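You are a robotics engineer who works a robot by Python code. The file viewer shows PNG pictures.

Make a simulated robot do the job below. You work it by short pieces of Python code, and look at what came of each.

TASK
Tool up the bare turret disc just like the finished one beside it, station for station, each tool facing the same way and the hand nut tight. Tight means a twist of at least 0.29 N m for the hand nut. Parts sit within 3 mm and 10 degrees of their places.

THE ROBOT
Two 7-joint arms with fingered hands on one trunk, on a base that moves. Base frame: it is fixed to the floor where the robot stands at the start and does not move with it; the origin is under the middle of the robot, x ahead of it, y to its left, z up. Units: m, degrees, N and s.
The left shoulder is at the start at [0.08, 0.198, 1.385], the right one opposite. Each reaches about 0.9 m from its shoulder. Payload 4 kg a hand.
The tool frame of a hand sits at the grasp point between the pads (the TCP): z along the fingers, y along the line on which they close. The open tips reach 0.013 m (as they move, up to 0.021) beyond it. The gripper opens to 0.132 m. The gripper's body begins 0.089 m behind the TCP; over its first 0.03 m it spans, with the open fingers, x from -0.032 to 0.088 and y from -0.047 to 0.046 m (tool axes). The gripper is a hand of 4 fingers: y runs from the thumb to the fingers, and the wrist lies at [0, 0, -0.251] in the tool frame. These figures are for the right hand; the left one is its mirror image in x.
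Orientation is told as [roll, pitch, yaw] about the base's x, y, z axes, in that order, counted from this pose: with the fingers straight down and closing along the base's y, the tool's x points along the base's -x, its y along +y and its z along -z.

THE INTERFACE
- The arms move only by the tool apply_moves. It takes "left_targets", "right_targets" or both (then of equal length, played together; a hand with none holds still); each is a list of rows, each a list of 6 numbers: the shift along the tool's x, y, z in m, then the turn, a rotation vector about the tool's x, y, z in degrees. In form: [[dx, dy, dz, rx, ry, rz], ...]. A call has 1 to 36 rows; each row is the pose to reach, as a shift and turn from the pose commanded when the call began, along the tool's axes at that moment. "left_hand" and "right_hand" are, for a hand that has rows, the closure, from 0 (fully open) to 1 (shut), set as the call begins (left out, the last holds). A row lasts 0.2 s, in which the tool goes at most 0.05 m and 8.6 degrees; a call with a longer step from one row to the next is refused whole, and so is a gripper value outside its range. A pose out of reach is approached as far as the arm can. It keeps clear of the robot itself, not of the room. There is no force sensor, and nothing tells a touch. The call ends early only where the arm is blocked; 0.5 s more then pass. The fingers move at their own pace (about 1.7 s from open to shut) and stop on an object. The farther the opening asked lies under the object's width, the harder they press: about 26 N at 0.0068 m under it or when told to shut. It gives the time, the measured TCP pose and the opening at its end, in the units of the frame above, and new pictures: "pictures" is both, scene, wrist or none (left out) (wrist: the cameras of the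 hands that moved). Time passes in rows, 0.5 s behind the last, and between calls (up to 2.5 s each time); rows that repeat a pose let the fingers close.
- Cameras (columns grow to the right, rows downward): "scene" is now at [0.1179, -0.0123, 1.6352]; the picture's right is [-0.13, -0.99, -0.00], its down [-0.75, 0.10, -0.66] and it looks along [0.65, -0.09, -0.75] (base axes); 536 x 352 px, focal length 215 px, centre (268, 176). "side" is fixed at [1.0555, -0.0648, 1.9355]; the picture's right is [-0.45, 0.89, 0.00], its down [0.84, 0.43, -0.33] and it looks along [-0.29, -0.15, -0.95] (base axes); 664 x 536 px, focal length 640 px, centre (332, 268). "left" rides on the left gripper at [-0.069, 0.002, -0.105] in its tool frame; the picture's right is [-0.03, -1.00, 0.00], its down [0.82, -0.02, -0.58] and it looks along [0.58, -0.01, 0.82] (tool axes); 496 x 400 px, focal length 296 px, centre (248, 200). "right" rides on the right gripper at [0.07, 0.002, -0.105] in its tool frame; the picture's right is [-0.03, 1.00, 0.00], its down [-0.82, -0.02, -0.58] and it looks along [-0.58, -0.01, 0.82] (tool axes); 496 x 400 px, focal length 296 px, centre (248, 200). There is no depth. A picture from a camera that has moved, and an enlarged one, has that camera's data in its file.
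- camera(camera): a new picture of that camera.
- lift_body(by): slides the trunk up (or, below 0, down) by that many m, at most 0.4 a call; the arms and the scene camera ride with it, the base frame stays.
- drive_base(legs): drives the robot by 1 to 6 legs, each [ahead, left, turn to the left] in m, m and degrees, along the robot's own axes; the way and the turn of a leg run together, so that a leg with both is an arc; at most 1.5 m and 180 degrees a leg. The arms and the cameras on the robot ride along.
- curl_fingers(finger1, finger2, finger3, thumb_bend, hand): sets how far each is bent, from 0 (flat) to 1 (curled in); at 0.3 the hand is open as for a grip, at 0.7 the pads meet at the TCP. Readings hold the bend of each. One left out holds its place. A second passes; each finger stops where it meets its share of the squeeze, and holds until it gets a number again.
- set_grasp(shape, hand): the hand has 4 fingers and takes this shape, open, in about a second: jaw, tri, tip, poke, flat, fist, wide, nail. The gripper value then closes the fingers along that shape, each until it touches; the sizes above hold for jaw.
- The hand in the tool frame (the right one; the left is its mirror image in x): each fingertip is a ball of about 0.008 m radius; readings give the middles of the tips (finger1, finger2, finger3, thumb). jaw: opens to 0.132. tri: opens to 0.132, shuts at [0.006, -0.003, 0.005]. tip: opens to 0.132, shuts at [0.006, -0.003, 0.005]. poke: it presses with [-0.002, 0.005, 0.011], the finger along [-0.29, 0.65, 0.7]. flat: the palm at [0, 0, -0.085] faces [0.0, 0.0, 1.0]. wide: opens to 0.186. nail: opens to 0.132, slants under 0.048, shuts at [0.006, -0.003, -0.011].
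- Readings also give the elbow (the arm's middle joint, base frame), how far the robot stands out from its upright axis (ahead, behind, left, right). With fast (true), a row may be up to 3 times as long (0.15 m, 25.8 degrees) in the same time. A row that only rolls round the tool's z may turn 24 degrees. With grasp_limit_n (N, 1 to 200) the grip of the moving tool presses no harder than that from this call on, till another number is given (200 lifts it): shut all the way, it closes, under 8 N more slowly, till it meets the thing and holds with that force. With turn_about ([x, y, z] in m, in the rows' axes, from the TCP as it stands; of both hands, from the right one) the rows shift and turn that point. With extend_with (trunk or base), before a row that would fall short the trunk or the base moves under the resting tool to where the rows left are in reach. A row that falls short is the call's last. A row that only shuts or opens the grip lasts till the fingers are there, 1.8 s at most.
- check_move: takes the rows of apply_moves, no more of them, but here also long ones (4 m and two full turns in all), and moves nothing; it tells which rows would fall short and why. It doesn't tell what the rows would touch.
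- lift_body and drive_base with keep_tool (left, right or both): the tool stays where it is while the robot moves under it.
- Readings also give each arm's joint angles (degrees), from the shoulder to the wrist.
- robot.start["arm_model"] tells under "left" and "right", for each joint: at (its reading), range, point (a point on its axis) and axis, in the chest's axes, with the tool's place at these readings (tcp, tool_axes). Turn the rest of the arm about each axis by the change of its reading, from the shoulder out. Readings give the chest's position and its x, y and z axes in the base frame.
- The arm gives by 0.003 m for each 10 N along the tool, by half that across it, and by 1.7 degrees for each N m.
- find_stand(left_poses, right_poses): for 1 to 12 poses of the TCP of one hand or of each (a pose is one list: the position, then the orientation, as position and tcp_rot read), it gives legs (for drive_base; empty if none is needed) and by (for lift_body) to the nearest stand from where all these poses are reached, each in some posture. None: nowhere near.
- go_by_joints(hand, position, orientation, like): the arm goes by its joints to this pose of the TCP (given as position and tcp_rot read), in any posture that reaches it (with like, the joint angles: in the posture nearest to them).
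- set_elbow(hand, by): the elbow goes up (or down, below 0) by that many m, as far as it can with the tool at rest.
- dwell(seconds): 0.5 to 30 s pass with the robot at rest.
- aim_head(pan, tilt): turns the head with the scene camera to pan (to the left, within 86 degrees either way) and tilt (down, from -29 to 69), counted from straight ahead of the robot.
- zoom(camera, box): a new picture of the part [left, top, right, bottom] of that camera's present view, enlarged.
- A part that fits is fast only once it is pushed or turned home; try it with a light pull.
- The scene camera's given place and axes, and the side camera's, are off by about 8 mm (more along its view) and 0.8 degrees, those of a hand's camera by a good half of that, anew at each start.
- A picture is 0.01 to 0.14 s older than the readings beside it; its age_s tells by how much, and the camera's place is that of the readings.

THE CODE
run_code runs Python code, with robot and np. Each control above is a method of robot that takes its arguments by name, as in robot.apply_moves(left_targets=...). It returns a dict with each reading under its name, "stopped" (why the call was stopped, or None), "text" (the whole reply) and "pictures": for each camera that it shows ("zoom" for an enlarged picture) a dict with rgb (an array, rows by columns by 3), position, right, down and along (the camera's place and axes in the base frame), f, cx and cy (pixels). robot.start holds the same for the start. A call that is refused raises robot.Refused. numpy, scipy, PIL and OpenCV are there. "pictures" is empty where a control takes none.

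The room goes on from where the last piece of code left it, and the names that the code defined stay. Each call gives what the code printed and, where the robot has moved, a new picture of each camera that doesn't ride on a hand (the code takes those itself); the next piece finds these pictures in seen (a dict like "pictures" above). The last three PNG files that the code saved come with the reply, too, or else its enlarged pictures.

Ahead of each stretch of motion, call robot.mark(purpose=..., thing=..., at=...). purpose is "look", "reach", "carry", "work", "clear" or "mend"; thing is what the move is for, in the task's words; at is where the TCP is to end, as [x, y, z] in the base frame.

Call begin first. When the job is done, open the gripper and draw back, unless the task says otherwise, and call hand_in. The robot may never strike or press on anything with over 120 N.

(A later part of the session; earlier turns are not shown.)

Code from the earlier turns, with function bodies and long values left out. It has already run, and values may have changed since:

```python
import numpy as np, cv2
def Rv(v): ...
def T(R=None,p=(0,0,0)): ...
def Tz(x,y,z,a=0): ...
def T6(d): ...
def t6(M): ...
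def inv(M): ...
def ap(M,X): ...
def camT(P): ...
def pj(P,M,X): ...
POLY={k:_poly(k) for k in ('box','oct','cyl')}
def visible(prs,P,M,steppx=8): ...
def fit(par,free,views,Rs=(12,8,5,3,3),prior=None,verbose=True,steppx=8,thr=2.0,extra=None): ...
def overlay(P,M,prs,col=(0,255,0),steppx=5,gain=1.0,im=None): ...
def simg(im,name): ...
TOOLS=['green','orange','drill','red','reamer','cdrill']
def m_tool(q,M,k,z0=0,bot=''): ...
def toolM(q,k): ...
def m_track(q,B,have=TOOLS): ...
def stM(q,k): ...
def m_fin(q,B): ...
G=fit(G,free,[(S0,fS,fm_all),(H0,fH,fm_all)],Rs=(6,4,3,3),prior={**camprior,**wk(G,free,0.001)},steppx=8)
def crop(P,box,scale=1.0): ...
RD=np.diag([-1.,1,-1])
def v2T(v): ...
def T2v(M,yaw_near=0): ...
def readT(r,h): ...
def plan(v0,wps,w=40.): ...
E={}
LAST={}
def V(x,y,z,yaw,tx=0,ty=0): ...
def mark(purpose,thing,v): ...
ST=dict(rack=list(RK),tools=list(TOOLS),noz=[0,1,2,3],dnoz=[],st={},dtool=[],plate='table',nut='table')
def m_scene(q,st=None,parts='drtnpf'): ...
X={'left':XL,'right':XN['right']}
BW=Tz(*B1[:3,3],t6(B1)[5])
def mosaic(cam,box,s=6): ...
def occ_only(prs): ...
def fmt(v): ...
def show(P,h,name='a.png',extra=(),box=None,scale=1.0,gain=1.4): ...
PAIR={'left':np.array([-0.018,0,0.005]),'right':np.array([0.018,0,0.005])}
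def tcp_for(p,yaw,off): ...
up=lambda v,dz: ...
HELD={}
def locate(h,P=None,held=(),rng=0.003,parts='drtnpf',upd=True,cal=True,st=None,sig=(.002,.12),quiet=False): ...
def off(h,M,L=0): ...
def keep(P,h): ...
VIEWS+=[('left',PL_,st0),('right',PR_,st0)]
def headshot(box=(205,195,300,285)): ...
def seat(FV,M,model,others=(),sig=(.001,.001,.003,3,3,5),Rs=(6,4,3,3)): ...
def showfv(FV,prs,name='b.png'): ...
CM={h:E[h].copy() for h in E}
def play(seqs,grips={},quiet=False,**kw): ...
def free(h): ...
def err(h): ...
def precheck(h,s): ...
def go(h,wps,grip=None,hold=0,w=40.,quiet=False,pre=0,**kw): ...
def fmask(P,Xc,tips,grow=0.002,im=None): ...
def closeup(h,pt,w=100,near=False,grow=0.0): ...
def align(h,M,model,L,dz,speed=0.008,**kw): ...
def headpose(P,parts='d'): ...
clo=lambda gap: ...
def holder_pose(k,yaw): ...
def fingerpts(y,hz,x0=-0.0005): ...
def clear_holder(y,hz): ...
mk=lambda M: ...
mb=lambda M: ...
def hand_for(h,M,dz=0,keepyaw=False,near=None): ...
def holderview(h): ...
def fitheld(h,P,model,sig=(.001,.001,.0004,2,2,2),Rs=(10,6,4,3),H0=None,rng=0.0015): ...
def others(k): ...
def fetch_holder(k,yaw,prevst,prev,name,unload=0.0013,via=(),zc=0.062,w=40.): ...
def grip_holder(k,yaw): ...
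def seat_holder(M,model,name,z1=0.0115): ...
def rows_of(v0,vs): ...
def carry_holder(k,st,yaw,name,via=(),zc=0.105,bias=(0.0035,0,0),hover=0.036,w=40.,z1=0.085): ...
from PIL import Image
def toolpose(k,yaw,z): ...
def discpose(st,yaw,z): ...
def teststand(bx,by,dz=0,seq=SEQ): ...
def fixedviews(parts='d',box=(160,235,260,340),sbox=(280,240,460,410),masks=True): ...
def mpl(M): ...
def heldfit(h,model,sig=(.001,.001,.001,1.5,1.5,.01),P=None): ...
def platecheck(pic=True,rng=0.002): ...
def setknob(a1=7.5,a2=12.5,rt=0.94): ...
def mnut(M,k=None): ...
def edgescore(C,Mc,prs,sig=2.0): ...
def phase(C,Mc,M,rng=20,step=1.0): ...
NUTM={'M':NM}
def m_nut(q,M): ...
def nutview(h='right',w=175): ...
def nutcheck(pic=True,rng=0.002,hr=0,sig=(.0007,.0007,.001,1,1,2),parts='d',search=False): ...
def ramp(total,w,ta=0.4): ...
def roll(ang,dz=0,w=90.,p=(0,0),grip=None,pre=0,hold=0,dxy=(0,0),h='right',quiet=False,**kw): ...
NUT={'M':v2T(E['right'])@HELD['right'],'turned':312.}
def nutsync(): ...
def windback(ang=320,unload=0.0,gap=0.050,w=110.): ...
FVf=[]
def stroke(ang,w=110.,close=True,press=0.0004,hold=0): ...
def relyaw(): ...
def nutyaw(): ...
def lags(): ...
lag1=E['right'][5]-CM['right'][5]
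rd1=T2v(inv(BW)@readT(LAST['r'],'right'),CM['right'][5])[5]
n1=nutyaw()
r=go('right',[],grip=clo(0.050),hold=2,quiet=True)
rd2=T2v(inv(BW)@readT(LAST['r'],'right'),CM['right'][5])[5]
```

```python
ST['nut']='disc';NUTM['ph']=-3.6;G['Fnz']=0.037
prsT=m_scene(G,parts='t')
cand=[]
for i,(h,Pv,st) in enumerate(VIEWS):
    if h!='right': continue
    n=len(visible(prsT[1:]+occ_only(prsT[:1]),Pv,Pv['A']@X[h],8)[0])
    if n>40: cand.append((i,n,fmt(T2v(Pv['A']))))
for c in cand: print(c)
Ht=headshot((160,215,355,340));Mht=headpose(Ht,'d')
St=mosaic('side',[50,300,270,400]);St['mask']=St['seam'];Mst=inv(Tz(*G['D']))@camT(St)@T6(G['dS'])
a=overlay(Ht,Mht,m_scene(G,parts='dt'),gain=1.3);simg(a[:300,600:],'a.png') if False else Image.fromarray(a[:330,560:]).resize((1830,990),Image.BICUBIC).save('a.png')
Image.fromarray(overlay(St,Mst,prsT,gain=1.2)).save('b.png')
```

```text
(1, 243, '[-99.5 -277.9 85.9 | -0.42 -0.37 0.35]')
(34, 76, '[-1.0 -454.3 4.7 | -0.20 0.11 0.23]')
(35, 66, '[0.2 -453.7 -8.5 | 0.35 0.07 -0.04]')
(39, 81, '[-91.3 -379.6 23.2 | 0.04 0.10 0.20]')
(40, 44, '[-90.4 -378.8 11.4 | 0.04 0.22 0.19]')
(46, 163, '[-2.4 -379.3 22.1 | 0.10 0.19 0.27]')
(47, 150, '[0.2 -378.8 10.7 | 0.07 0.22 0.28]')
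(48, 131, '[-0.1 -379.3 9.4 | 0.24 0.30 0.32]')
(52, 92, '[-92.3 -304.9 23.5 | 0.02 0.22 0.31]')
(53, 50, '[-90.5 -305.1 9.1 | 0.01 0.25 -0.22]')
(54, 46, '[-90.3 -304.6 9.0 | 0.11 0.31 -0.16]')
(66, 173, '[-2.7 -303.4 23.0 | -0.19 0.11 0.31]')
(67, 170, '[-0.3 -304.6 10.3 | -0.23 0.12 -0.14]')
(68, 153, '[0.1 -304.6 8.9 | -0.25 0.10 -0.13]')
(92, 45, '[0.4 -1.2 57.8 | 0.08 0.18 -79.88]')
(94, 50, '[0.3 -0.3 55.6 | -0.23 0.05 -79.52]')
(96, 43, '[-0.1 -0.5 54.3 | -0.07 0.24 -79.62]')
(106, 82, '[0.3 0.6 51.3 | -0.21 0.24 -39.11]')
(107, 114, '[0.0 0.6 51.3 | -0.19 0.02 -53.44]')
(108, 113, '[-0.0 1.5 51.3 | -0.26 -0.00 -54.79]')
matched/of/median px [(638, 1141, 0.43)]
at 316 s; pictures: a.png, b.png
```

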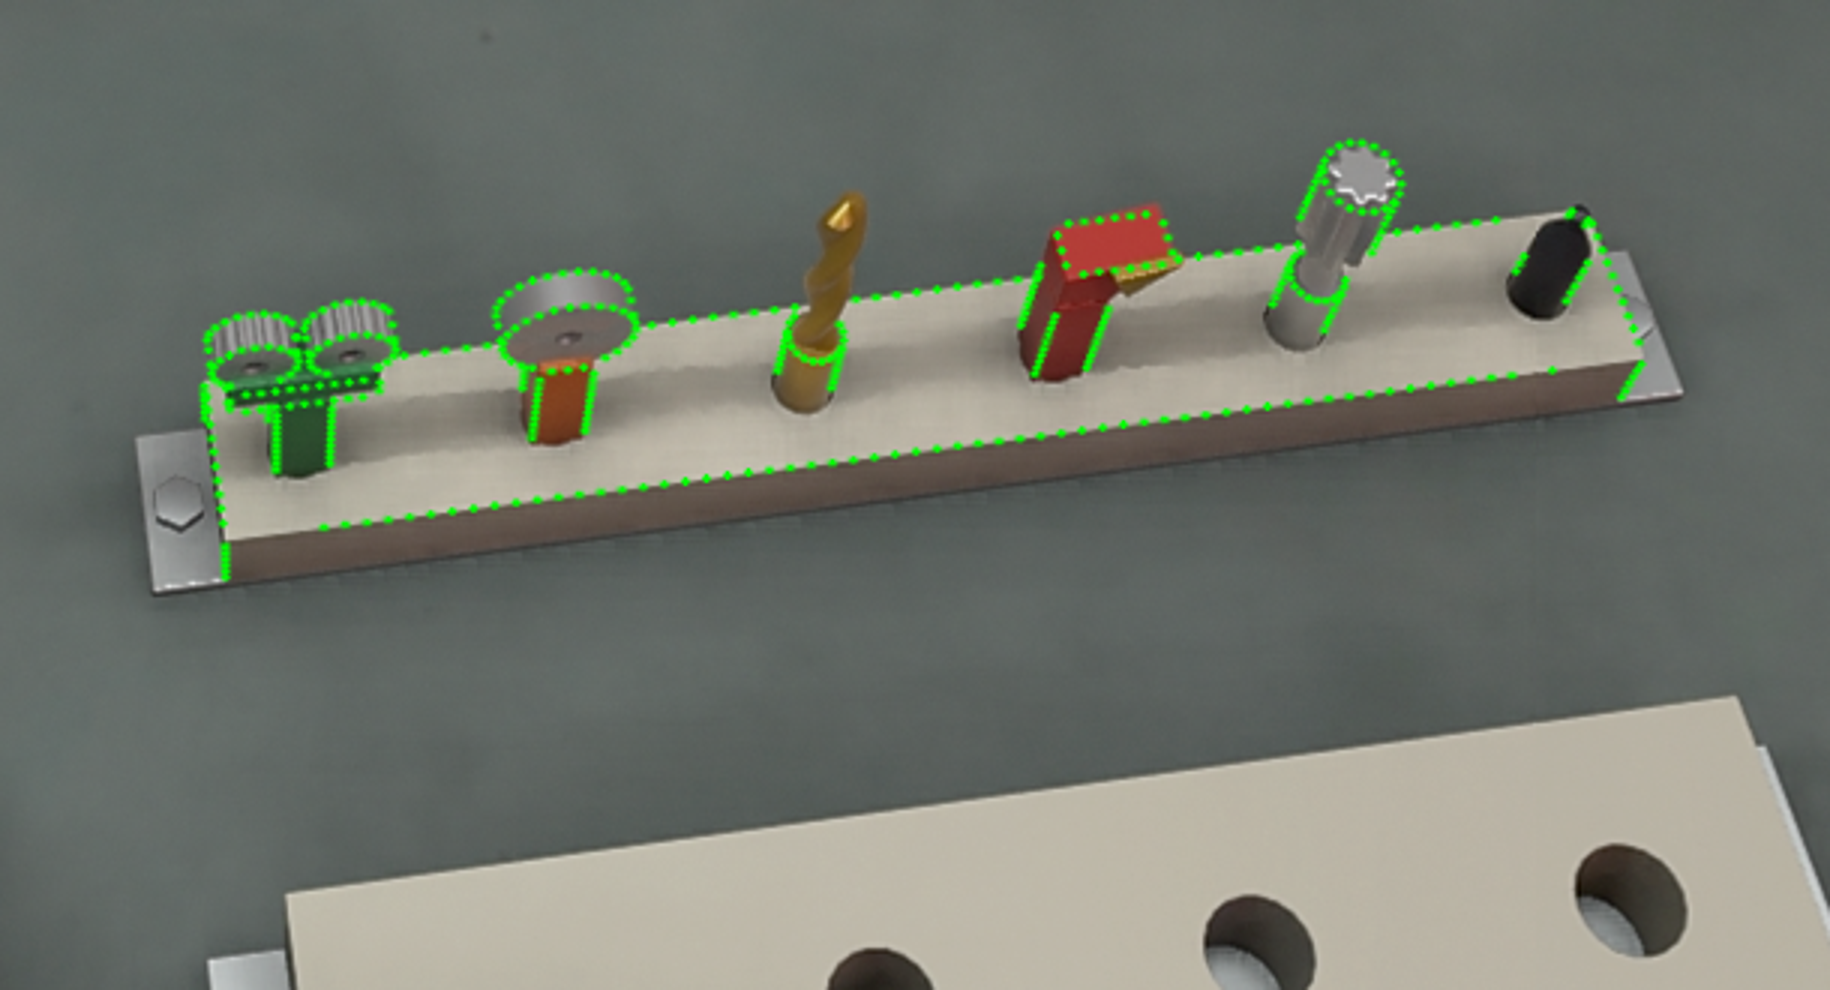

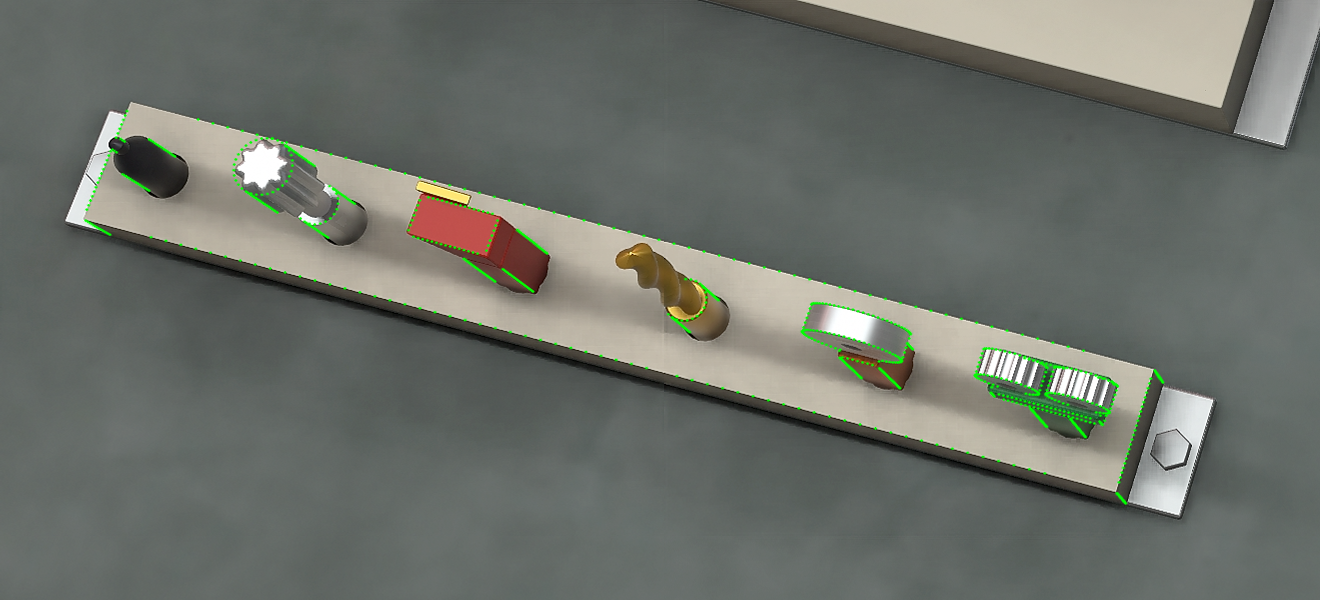

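```python
ids=[1,46,66,108]
cams=[(VIEWS[i][1],VIEWS[i][1]['A']@X['right'],VIEWS[i][2]) for i in ids]+[(Ht,Mht,ST),(St,Mst,ST)]
q0=dict(G);free_=['tk','tp','tdz','green','orange','drill','reamer','red','cdrill','ts','tr'];prior={k:(np.array(G[k]),0.001) for k in free_}
views=[]
for j,(Pv,Mv,st) in enumerate(cams):
    q0['c%d'%j]=np.zeros(6);free_.append('c%d'%j);prior['c%d'%j]=(np.zeros(6),[.0003]*3+[.04]*3 if j<5 else [.0002]*3+[.01]*3)
    views.append((Pv,(lambda Mv,j:lambda q:Mv@T6(q['c%d'%j]))(Mv,j),(lambda st,j:lambda q:m_scene(q,st,'rt' if j<3 else 'dt' if j in (3,) else 't'))(st,j)))
for Pv,Mv in FVf: views.append((Pv,(lambda Mv:lambda q:Mv)(Mv),lambda q:m_fin(q,np.eye(4))))
q=fit(q0,free_,views,Rs=(5,4,3),prior=prior,verbose=0.5)
for k in free_[:11]: print(k,np.round(np.array(G[k])*1000,1),'->',np.round(np.array(q[k])*1000,1))
for j in range(6): print(fmt(q['c%d'%j]))
ims=[]
for j in (0,1,2):
    Pv,Mv,st=cams[j];ims.append(overlay(Pv,Mv@T6(q['c%d'%j]),m_scene(q,st,'rt'),gain=1.4,steppx=8))
Image.fromarray(ims[0][500:1200]).save('a.png');Image.fromarray(np.vstack([ims[1][700:1200],ims[2][700:1200]])).save('b.png')
qT=q
```

```text
matched/of/median px [(1433, 1494, 0.58), (564, 604, 0.34), (560, 574, 0.4), (1034, 1317, 0.71), (348, 359, 0.33), (603, 623, 0.25), (1096, 1130, 0.34), (2190, 2264, 0.2)]
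tk [ 129.8 -209.9  -33.9] -> [ 130.  -209.8  -33.5]
tp 54.9 -> 54.9
tdz -1.6 -> -1.9
green [33.8 15.5  5.6 41.5 10.  49.3  8.9  3.6] -> [34.8 15.6  5.7 42.9 10.  49.7  8.9  3.6]
orange [34.7 45.5 13.9  3.8 -0.1 -0.1] -> [35.1 46.  13.8  3.8 -0.2 -0. ]
drill [23.8 75. ] -> [23.5 75. ]
reamer [22.5 38.  66.   7.9] -> [22.8 38.  65.6  7.9]
red [35.  49.5 16.9] -> [35.  49.8 16.9]
cdrill [24. 37.] -> [24. 37.]
ts 5.7 -> 5.7
tr 5.9 -> 5.9
[-0.3 0.4 -0.9 | 0.21 0.15 0.33]
[-0.0 -0.1 -0.1 | -0.06 0.01 0.03]
[-0.1 -0.2 -0.0 | -0.06 0.03 -0.02]
[-0.0 -0.1 -0.0 | -0.03 0.01 0.00]
[0.1 -0.1 0.1 | 0.02 0.01 -0.01]
[0.0 0.0 -0.0 | -0.00 -0.00 -0.00]
at 316 s; pictures: a.png, b.png
```

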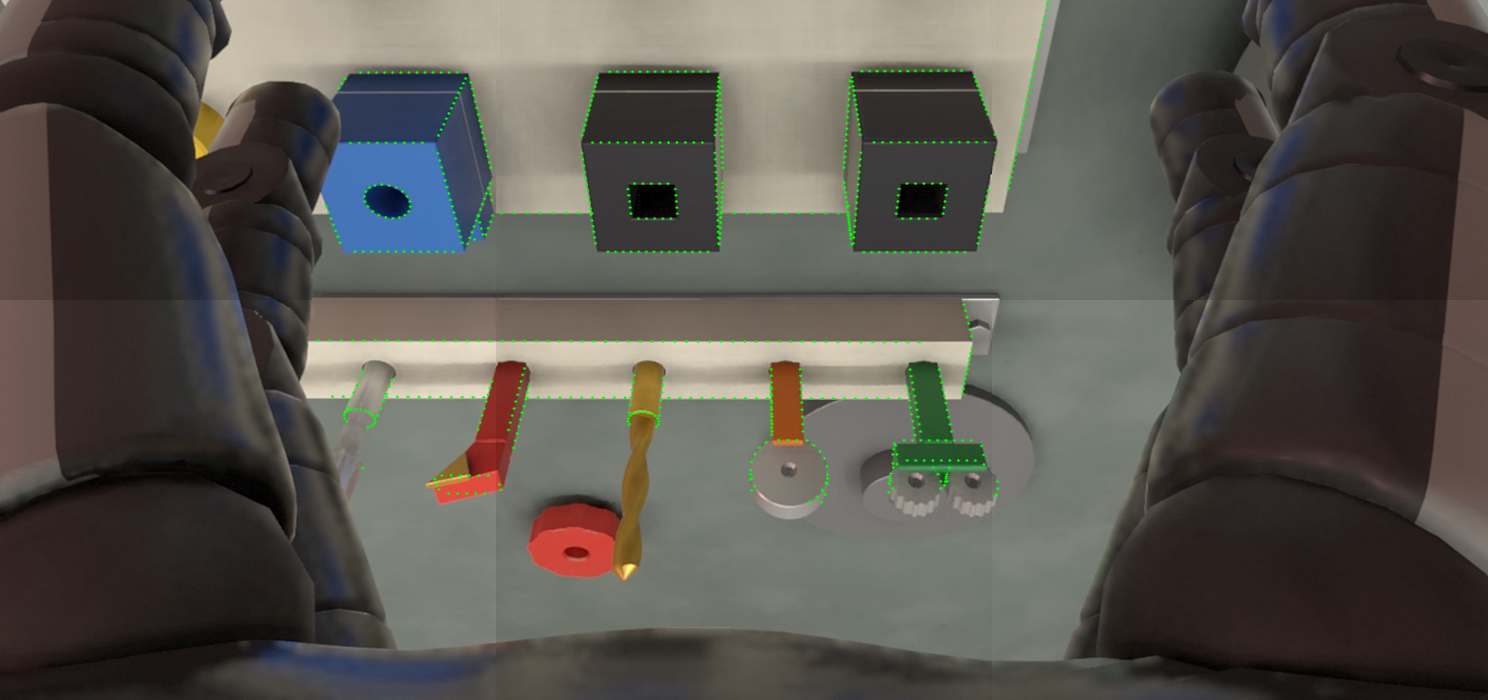

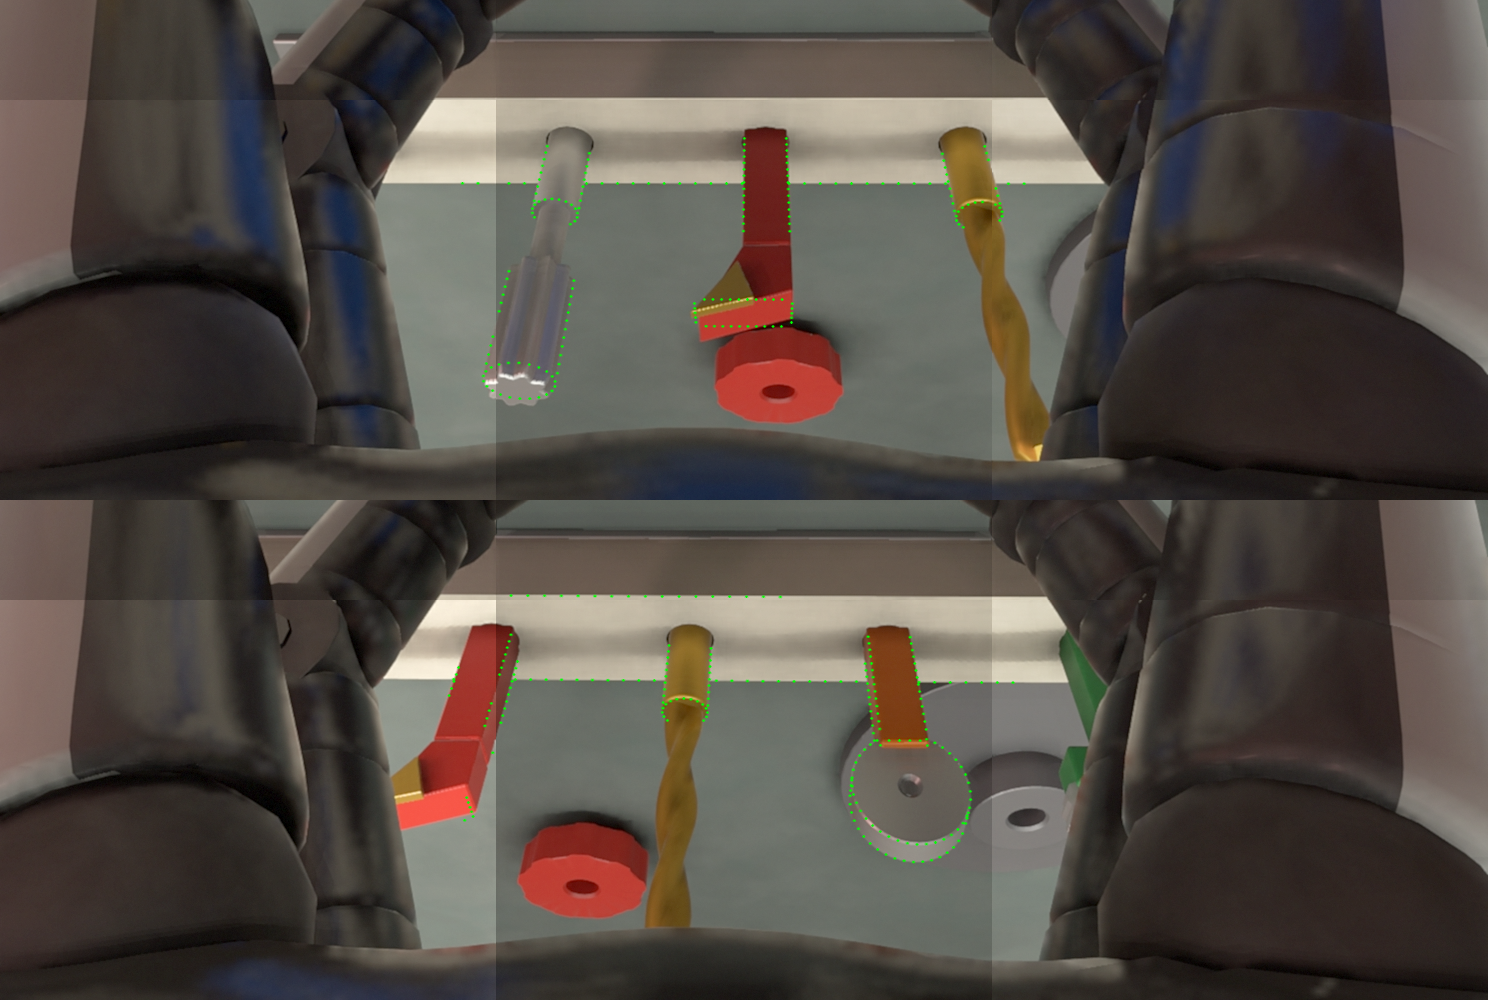

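```python
for k in ['tk','tp','tdz','green','orange','drill','reamer','red','cdrill','ts','tr']: G[k]=qT[k]
G['reamer'][2]=0.0675
TOP=dict(green=0.059,orange=0.060,drill=0.085,red=0.054,reamer=0.069,cdrill=0.039)
ZP=dict(green=0.022,orange=0.022,drill=0.0155,red=0.022,reamer=0.015,cdrill=0.0155)
YR=dict(green=-90,orange=-90,drill=-90,reamer=-90,red=90,cdrill=90)
STN=dict(red=1,cdrill=2,green=4,drill=5,reamer=6,orange=7)
NAME=dict(red='red turning tool for station 1',cdrill='black centre drill for station 2',green='green knurling tool for station 4',drill='gold drill for station 5',reamer='reamer for station 6',orange='orange roller tool for station 7')
def toolT(k): return toolM(G,k)@T6(G.get('d_'+k,np.zeros(6)))
def tool_pose(k): return tcp_for(ap(toolT(k),np.array([0,0,ZP[k]])),YR[k],PAIR['right'])
def gofast(h,wps,w=70.,**kw):
    try: return go(h,wps,w=w,**kw)
    except robot.Refused as ex:
        print('refused, slower turn:',str(ex)[:150]);return go(h,wps,w=42.,**kw)
def tool_look(k,rng=0.005,name='a.png'):
    P=locate('right',parts='tr',rng=rng,quiet=True);keep(P,'right');err('right')
    pt=ap(inv(P['A'])@toolT(k),np.array([0,0,TOP[k]*0.45]));C=closeup('right',pt,w=190,grow=0.0005);Mc=P['A']@X['right']
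    oc=occ_only(m_track(G,np.eye(4),[t for t in ST['tools'] if t!=k]))
    e0=G.get('d_'+k,np.zeros(6))
    q=fit(dict(e=e0),['e'],[(Pp,lambda q:Mc,lambda q:m_tool(G,toolM(G,k)@T6(q['e']),k)+oc) for Pp in (C,P)],Rs=(8,5,4,3),steppx=5,thr=1.2,prior={'e':(np.zeros(6),[.0003,.0003,.0002,.5,.5,1.])},verbose=0.5)
    G['d_'+k]=q['e'];print('  tool in rack',fmt(q['e']))
    P['prs']=m_scene(G,parts='tr');show(P,'right',name,scale=0.7)
    simg(overlay(crop(C,[0,0,496,400],1.6),Mc,m_scene(G,parts='t'),gain=1.4,steppx=7),'c.png')
    return P
k='orange';g=tool_pose(k);free('right');e=E['right'].copy();b=np.array([0.002,-0.001,0,0,0,0])
r=go('right',[(up(e,0.025),0.08)],quiet=True) if False else None
mark('reach',NAME[k],g)
hov=g+b;hov[2]=G['tk'][2]+TOP[k]+0.012
s=plan(e,[(V(e[0],e[1],0.10,e[5]),0.12,0.02),(V(hov[0],hov[1],0.10,YR[k]),0.22,0.02),(hov,0.09)],40.)
assert precheck('right',s)
n=int(np.argmax(s[:,2]>0.078))+1;print(n,len(s),np.round(s[:4,:3]*1000))
r=play({'right':s},{'right':clo(0.050)},quiet=True) if False else None
print(fmt(g),fmt(hov))
Image.fromarray(seen['side']['rgb'][:8,:8]).save('a.png')
```

```text
2 14 [[  4.   1.  60.]
 [  4.   1.  80.]
 [ 11. -16. 100.]
 [ 29. -54. 100.]]
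[130.0 -282.7 -6.5 | 0.00 0.00 -90.00] [132.0 -283.7 38.5 | 0.00 0.00 -90.00]
at 316 s; pictures: scene, side, a.png
```

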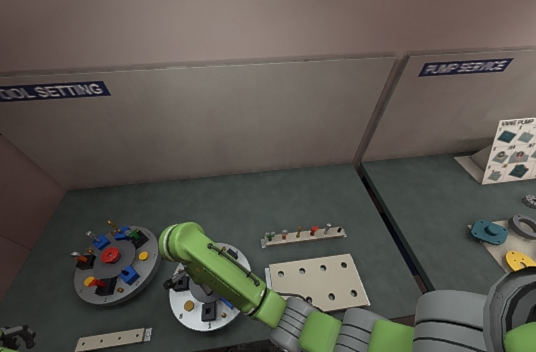

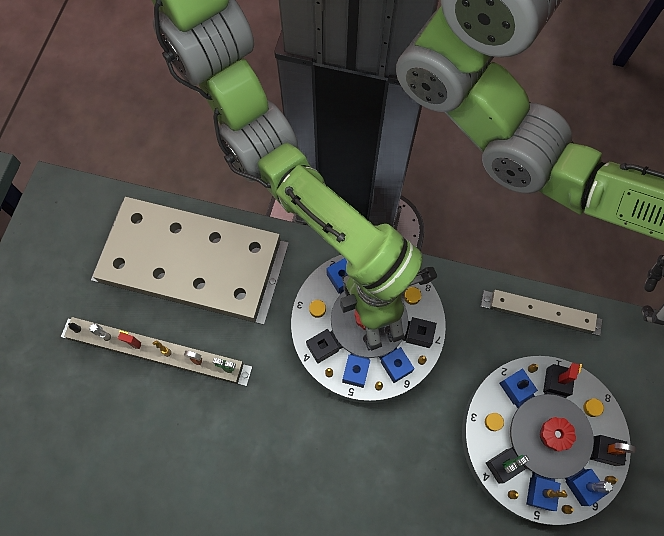

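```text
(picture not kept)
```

```python
r=play({'right':s})
P=tool_look(k);print(fmt(E['right']-tool_pose(k)))
FV=fixedviews();e=seat(FV,Tz(0,0,0.037,-3.6),mnut,(),sig=(.001,.001,.004,.5,.5,5));showfv(FV,m_scene(G,parts='d'))
```

```text
t=319.6 right read(B) [ 129.1 -283.1   37.4] [  0.1    0.1  -89.86] est [ 132.  -283.7   38.5] [  0.   0. -90.] gap 0.0493 stopped None q [-6.9, -2.2, 28.9, 86.0, 119.9, 148.0, 126.8] chest z 1.4059
right seen [132.6 -281.9 38.4 | 0.07 0.08 -89.84] seen-est [0.7 1.8 -0.1 | 0.07 0.08 0.16] seen-read [3.5 1.2 1.1 | -0.03 -0.02 0.02] score 0.67/0.26
  actual-commanded [0.7 1.8 -0.1 | 0.07 0.08 0.16]
matched/of/median px [(207, 218, 0.71), (240, 247, 0.72)]
  tool in rack [-0.2 -0.0 0.2 | 0.08 0.13 -1.47]
[2.7 0.7 44.7 | 0.07 0.08 0.16]
matched/of/median px [(1149, 1156, 0.31)]
matched/of/median px [(1906, 1919, 0.25)]
matched/of/median px [(160, 160, 0.34), (325, 325, 0.28)]
  off its seat by [0.0 -0.0 0.1 | -0.04 -0.09 -0.05]
at 320 s; pictures: scene, side, a.png, c.png, b.png
```

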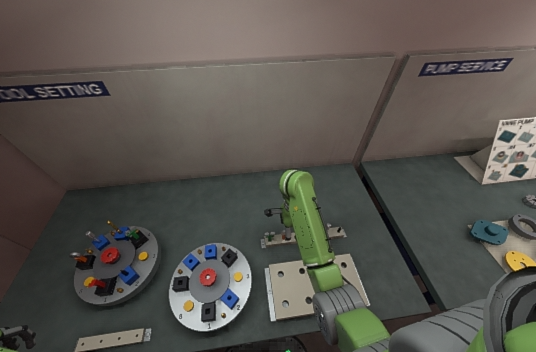

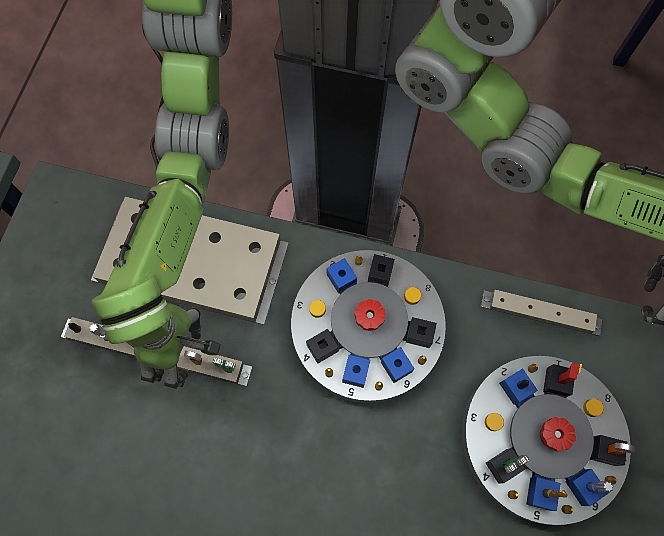

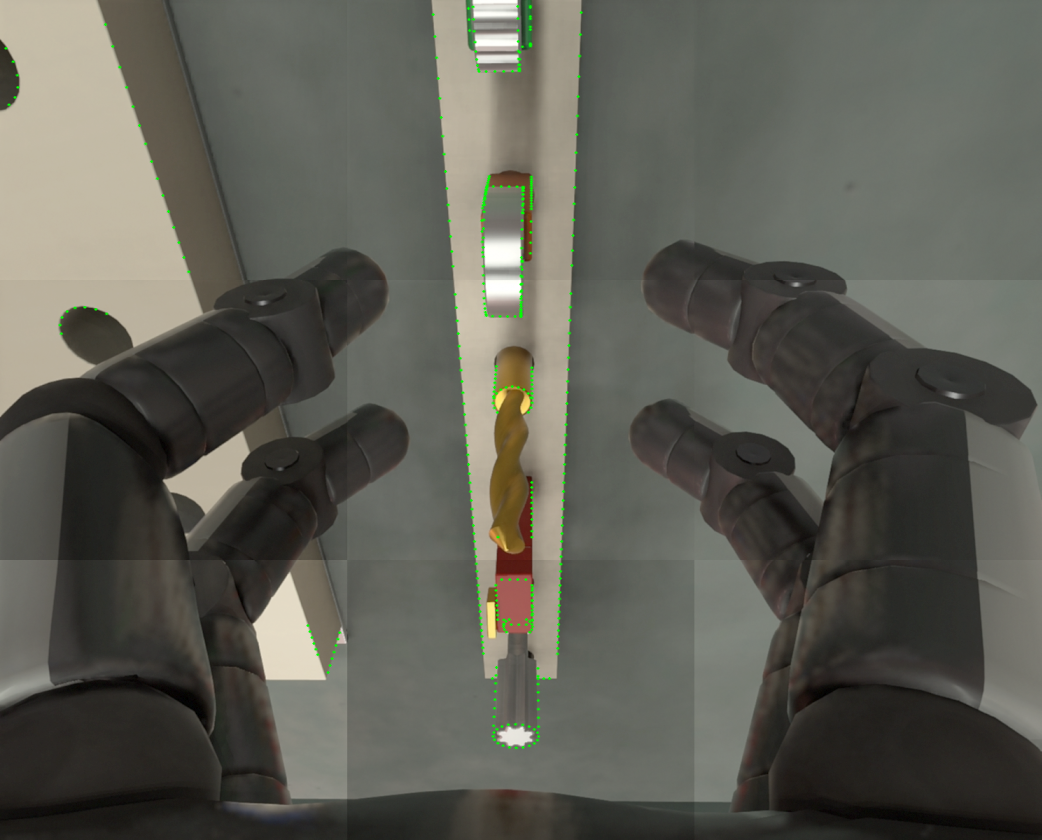

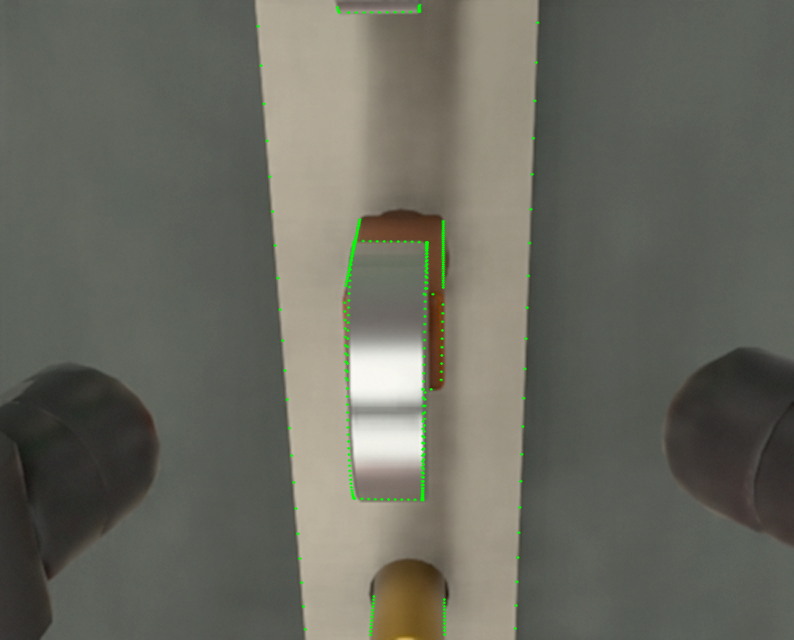

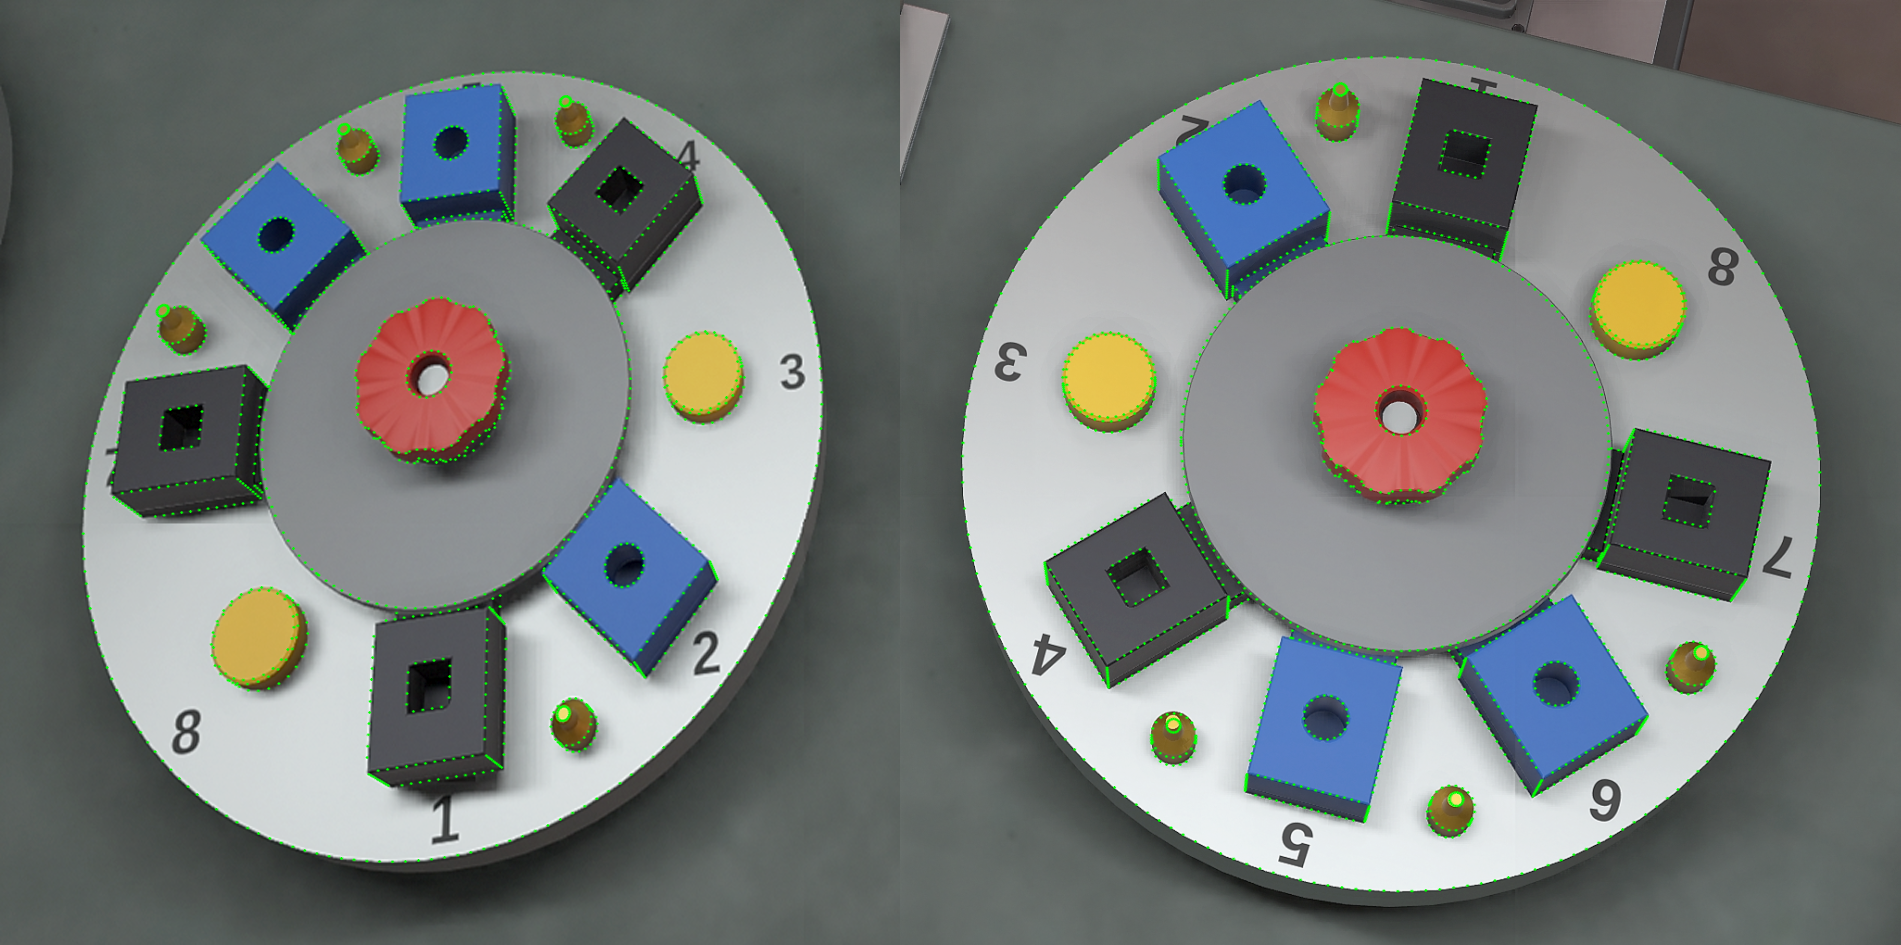

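```python
PC=PAIR['right']
LEN={k:0.020 for k in TOOLS}
def mt(k): return lambda M: m_tool(G,M,k,-LEN[k],'b')
def toolview(k,w=215):
    return closeup('right',ap(HELD['right'],np.array([0,0,0.5*TOP[k]+0.002])),w,grow=0.0005)
def fittool(k,Cs,model=None,sig=(.0004,.0005,.0004,1.5,3,2),Rs=(7,5,4,3)):
    model=model or mt(k);H0=HELD['right']
    def Hq(e): return T(None,PC+e[:3])@T(Rv(e[3:]))@T(None,-PC)@H0
    q=fit(dict(e=np.zeros(6)),['e'],[(C,lambda q:X['right'],lambda q:model(Hq(q['e']))) for C in Cs],Rs=Rs,steppx=5,thr=1.2,prior={'e':(np.zeros(6),np.array(sig)/1.5)},verbose=0.5)
    HELD['right']=Hq(q['e']);print('held',fmt(t6(HELD['right']@T(RD))),'change',fmt(q['e']))
def grip_tool(k,gap=0.024):
    g=tool_pose(k);g[3:]=E['right'][3:];e=E['right']
    assert np.abs(e[:2]-g[:2]).max()<0.006
    r=go('right',[(up(g,max(e[2]-g[2]-0.012,0.012)),0.04),(up(g,0.006),0.07),(g,0.03)],grip=clo(gap),quiet=True)
    P=locate('right',parts='tr',rng=0.002,quiet=True);keep(P,'right');d=E['right']-g;print('to grasp',fmt(d))
    t=E['right'].copy();t[:3]-=0.7*d[:3]
    r=go('right',[(t,0.01)] if np.abs(d[:3]).max()>0.0008 else [],grip=1.0,hold=4,quiet=True);print(r['right_fingertips'],r['right_finger_gap'])
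    P=locate('right',parts='tr',rng=0.002,quiet=True);keep(P,'right');err('right')
    HELD['right']=inv(P['A'])@toolT(k);print('held',fmt(t6(HELD['right']@T(RD))))
    C=toolview(k);fittool(k,[C],lambda M:m_tool(G,M,k))
    simg(overlay(crop(C,[0,0,496,400],1.8),X['right'],m_tool(G,HELD['right'],k),gain=1.4,steppx=7),'a.png');show(P,'right','b.png',scale=0.7)
grip_tool('orange')
```

```text
right seen [128.4 -282.6 -6.8 | 0.05 -0.12 -89.75] seen-est [-1.5 -0.0 -0.5 | -0.02 -0.21 0.08] seen-read [2.7 1.3 -0.9 | -0.05 -0.22 0.11] score 0.68/0.34
to grasp [-1.5 -0.0 -0.5 | -0.02 -0.21 0.08]
[[0.0175, 0.0105, 0.0055], [-0.0182, 0.0046, 0.0036], [-0.0174, -0.0045, 0.0032], [0.0195, -0.0096, 0.0045]] 0.0035
right seen [129.3 -282.7 -7.0 | 0.04 -0.01 -89.84] seen-est [-0.1 -0.1 -0.6 | -0.01 0.11 -0.09] seen-read [2.5 1.6 -0.7 | -0.05 -0.11 0.02] score 0.68/0.43
  actual-commanded [-1.1 1.7 -1.1 | 0.04 -0.01 0.16]
held [18.2 0.7 26.3 | -0.06 0.09 1.63]
matched/of/median px [(75, 77, 0.4)]
held [18.0 0.5 26.3 | 0.23 -0.15 2.12] change [-0.1 -0.1 0.0 | 0.29 -0.23 0.49]
at 324 s; pictures: scene, side, a.png, b.png
```

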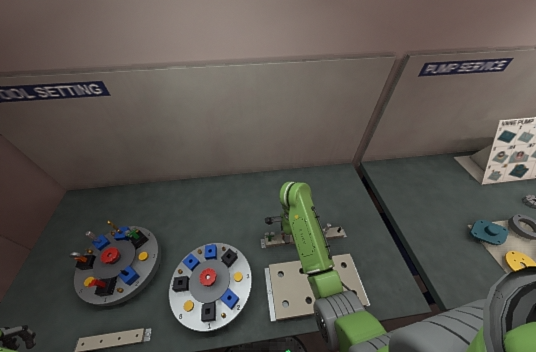

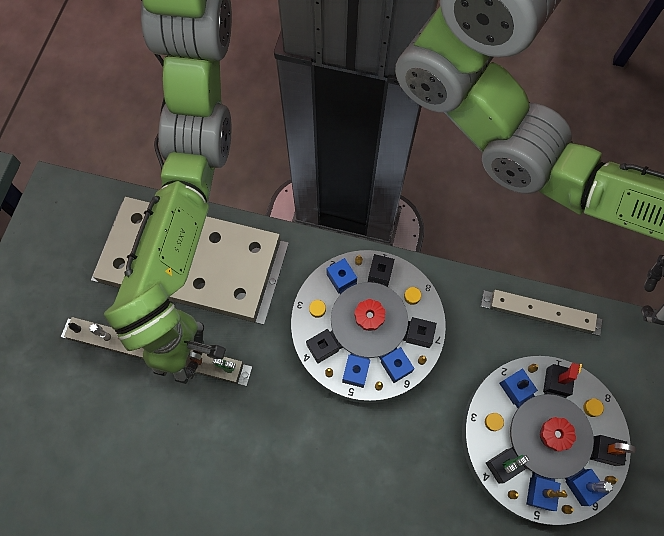

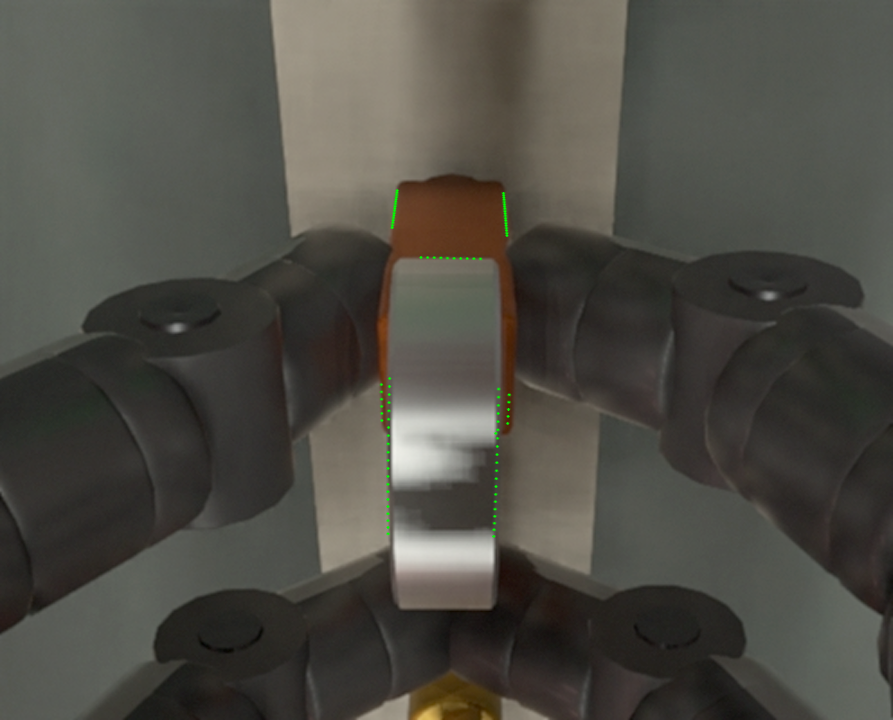

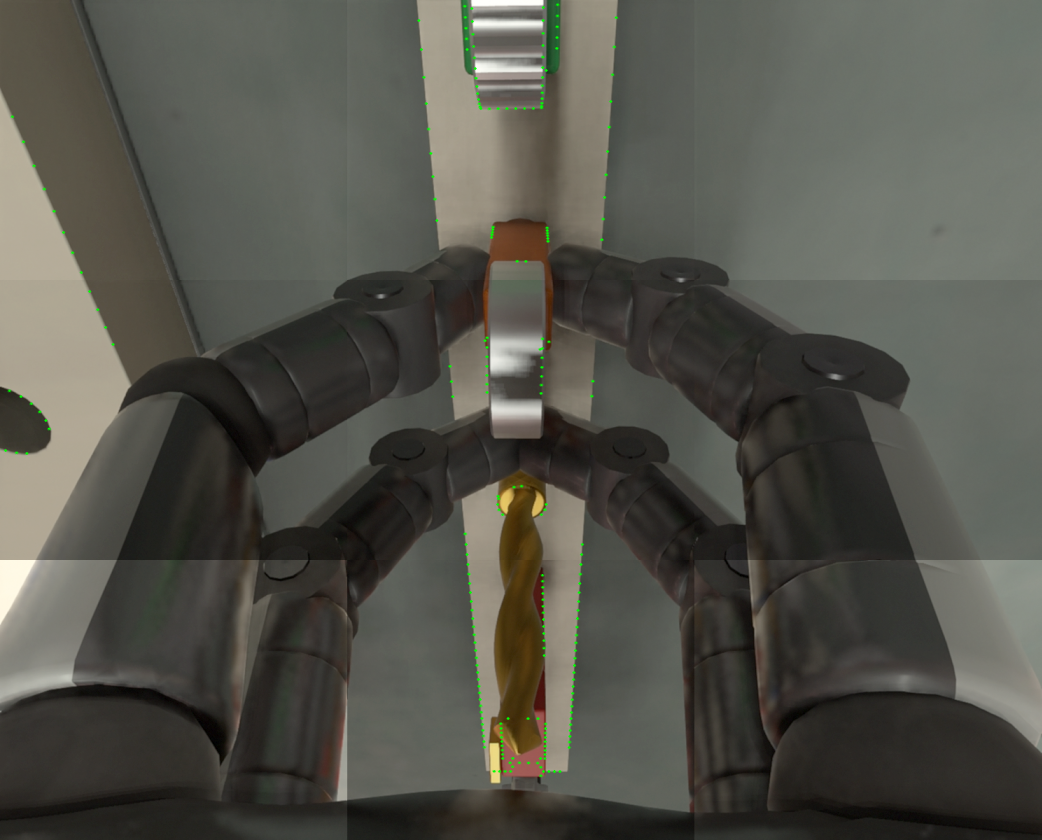

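```python
def silhouette(C,Mc,prs,zmin=None,grow=7):
    m=np.zeros(C['rgb'].shape[:2],np.uint8)
    for kind,M,s,fl in prs:
        Vv=POLY[kind][1];pts=ap(M,np.vstack([np.c_[Vv,np.zeros(len(Vv))],np.c_[Vv,np.ones(len(Vv))]])*s)
        cv2.fillConvexPoly(m,cv2.convexHull(np.clip(pj(C,Mc,pts),-2e4,2e4).astype(np.int32)),1)
    return cv2.dilate(m,np.ones((2*grow+1,2*grow+1),np.uint8))
def toolview(k,w=None):
    H=HELD['right'];a=pj(dict(f=295.9,cx=248.,cy=200.),X['right'],ap(H,np.array([[-0.008,0,-0.028],[0.008,0,-0.028],[-0.02,0,TOP[k]],[0.02,0,TOP[k]]])))
    v0,v1=a[:,1].min()-6,min(a[:,1].max()+4,372);hh=v1-v0;w=hh*496/400;l=float(np.clip(a[:,0].mean()-w/2,0,496-w));t=float(np.clip(v0,0,400-hh))
    C=dict(robot.zoom(camera='right',box=[l,t,l+w,t+hh])['pictures']['zoom']);C['blur']=1.2;C['tips']=np.array(LAST['r']['right_fingertips'])
    m=fmask(C,X['right'],C['tips'],grow=0.0)
    upper=m_tool(G,H,k,ZP[k]+0.009 if ZP[k]>0.02 else ZP[k]+0.006)
    m[silhouette(C,X['right'],upper,grow=4)>0]=0
    v=int(C['cy']+C['f']*170/295.9)
    if v<len(m): m[max(v,0):]=1
    C['mask']=m;return C
def seatM(k): return stM(G,STN[k])@T6(ST['st'][STN[k]]*np.array([1,1,0,0,0,0]))@Tz(0,0,G['hh']+G['tdz'],180)
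def toolcheck(k,rng=0.002,pic=True,sig=(.0003,.0004,.0003,1.2,2.5,1.5)):
    P=locate('right',held=mt(k)(HELD['right']),parts='d',rng=rng,quiet=True);keep(P,'right');err('right')
    C=toolview(k);fittool(k,[C],sig=sig);d=off('right',seatM(k),LEN[k])
    if pic:
        im=overlay(crop(C,[0,0,496,400],2),P['A']@X['right'],P['prs'],gain=1.5,steppx=8)
        simg(overlay(crop(C,[0,0,496,400],2),X['right'],mt(k)(HELD['right']),col=(255,0,255),im=im,steppx=7),'a.png');show(P,'right','b.png',scale=0.6)
    return P,C,d
def carry_tool(k,yaw,via=(),zc=0.12,bias=(0.0035,0,0.0008),hover=0.032,z1=0.10,w=65.):
    M=seatM(k);free('right');e=E['right'].copy()
    tg=V(0,0,0,yaw);tip=ap(HELD['right'],np.array([0,0,-LEN[k]]))
    tg=tcp_for(M[:3,3]+[0,0,hover-LEN[k]],yaw,tip);mark('carry',NAME[k],up(tg,-hover));tg[:3]+=bias;hi=tg.copy();hi[2]=zc
    r=gofast('right',[(up(e,0.028),0.05),(V(e[0],e[1],z1,e[5]),0.15,0.02)]+list(via)+[(hi,0.22,0.012),(tg,0.06)],w=w)
    ST['tools'].remove(k);print(r['right_fingertips'])
LEN['orange']=0.022
carry_tool('orange',90,zc=0.125,z1=0.105,via=[(V(0.075,-0.09,0.125,0),0.22,0.05)])
P,C,d=toolcheck('orange',rng=0.005)
```

```text
refused, slower turn: row 7 steps farther than a row can; nothing moved
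t=330.2 right read(B) [  0.6 104.8  89.5] [ 0.2  -0.1  90.14] est [  3.9 105.3  91.1] [ 0.  0. 90.] gap 0.0039 stopped None q [-58.6, 13.1, 50.7, 40.4, 132.5, 130.8, 11.1] chest z 1.4062
[[0.0181, 0.0113, 0.0048], [-0.0182, 0.0046, 0.0036], [-0.0174, -0.0045, 0.0032], [0.0189, -0.0086, 0.0045]]
right seen [0.0 104.9 88.7 | 0.21 -0.07 90.15] seen-est [-3.9 -0.4 -2.5 | 0.21 -0.07 0.15] seen-read [-0.6 0.1 -0.8 | 0.01 0.03 0.01] score 0.65/0.24
  actual-commanded [-3.9 -0.4 -2.5 | 0.21 -0.07 0.15]
matched/of/median px [(233, 236, 0.84)]
held [17.7 0.7 26.0 | 0.90 -0.42 -1.17] change [-0.2 0.4 -0.3 | 0.69 -0.24 -3.29]
  part over its seat: xy at tip -0.23 0.17  base z 30.6  tilt -0.97 -0.64 yaw 1.32
at 330 s; pictures: scene, side, a.png, b.png
```

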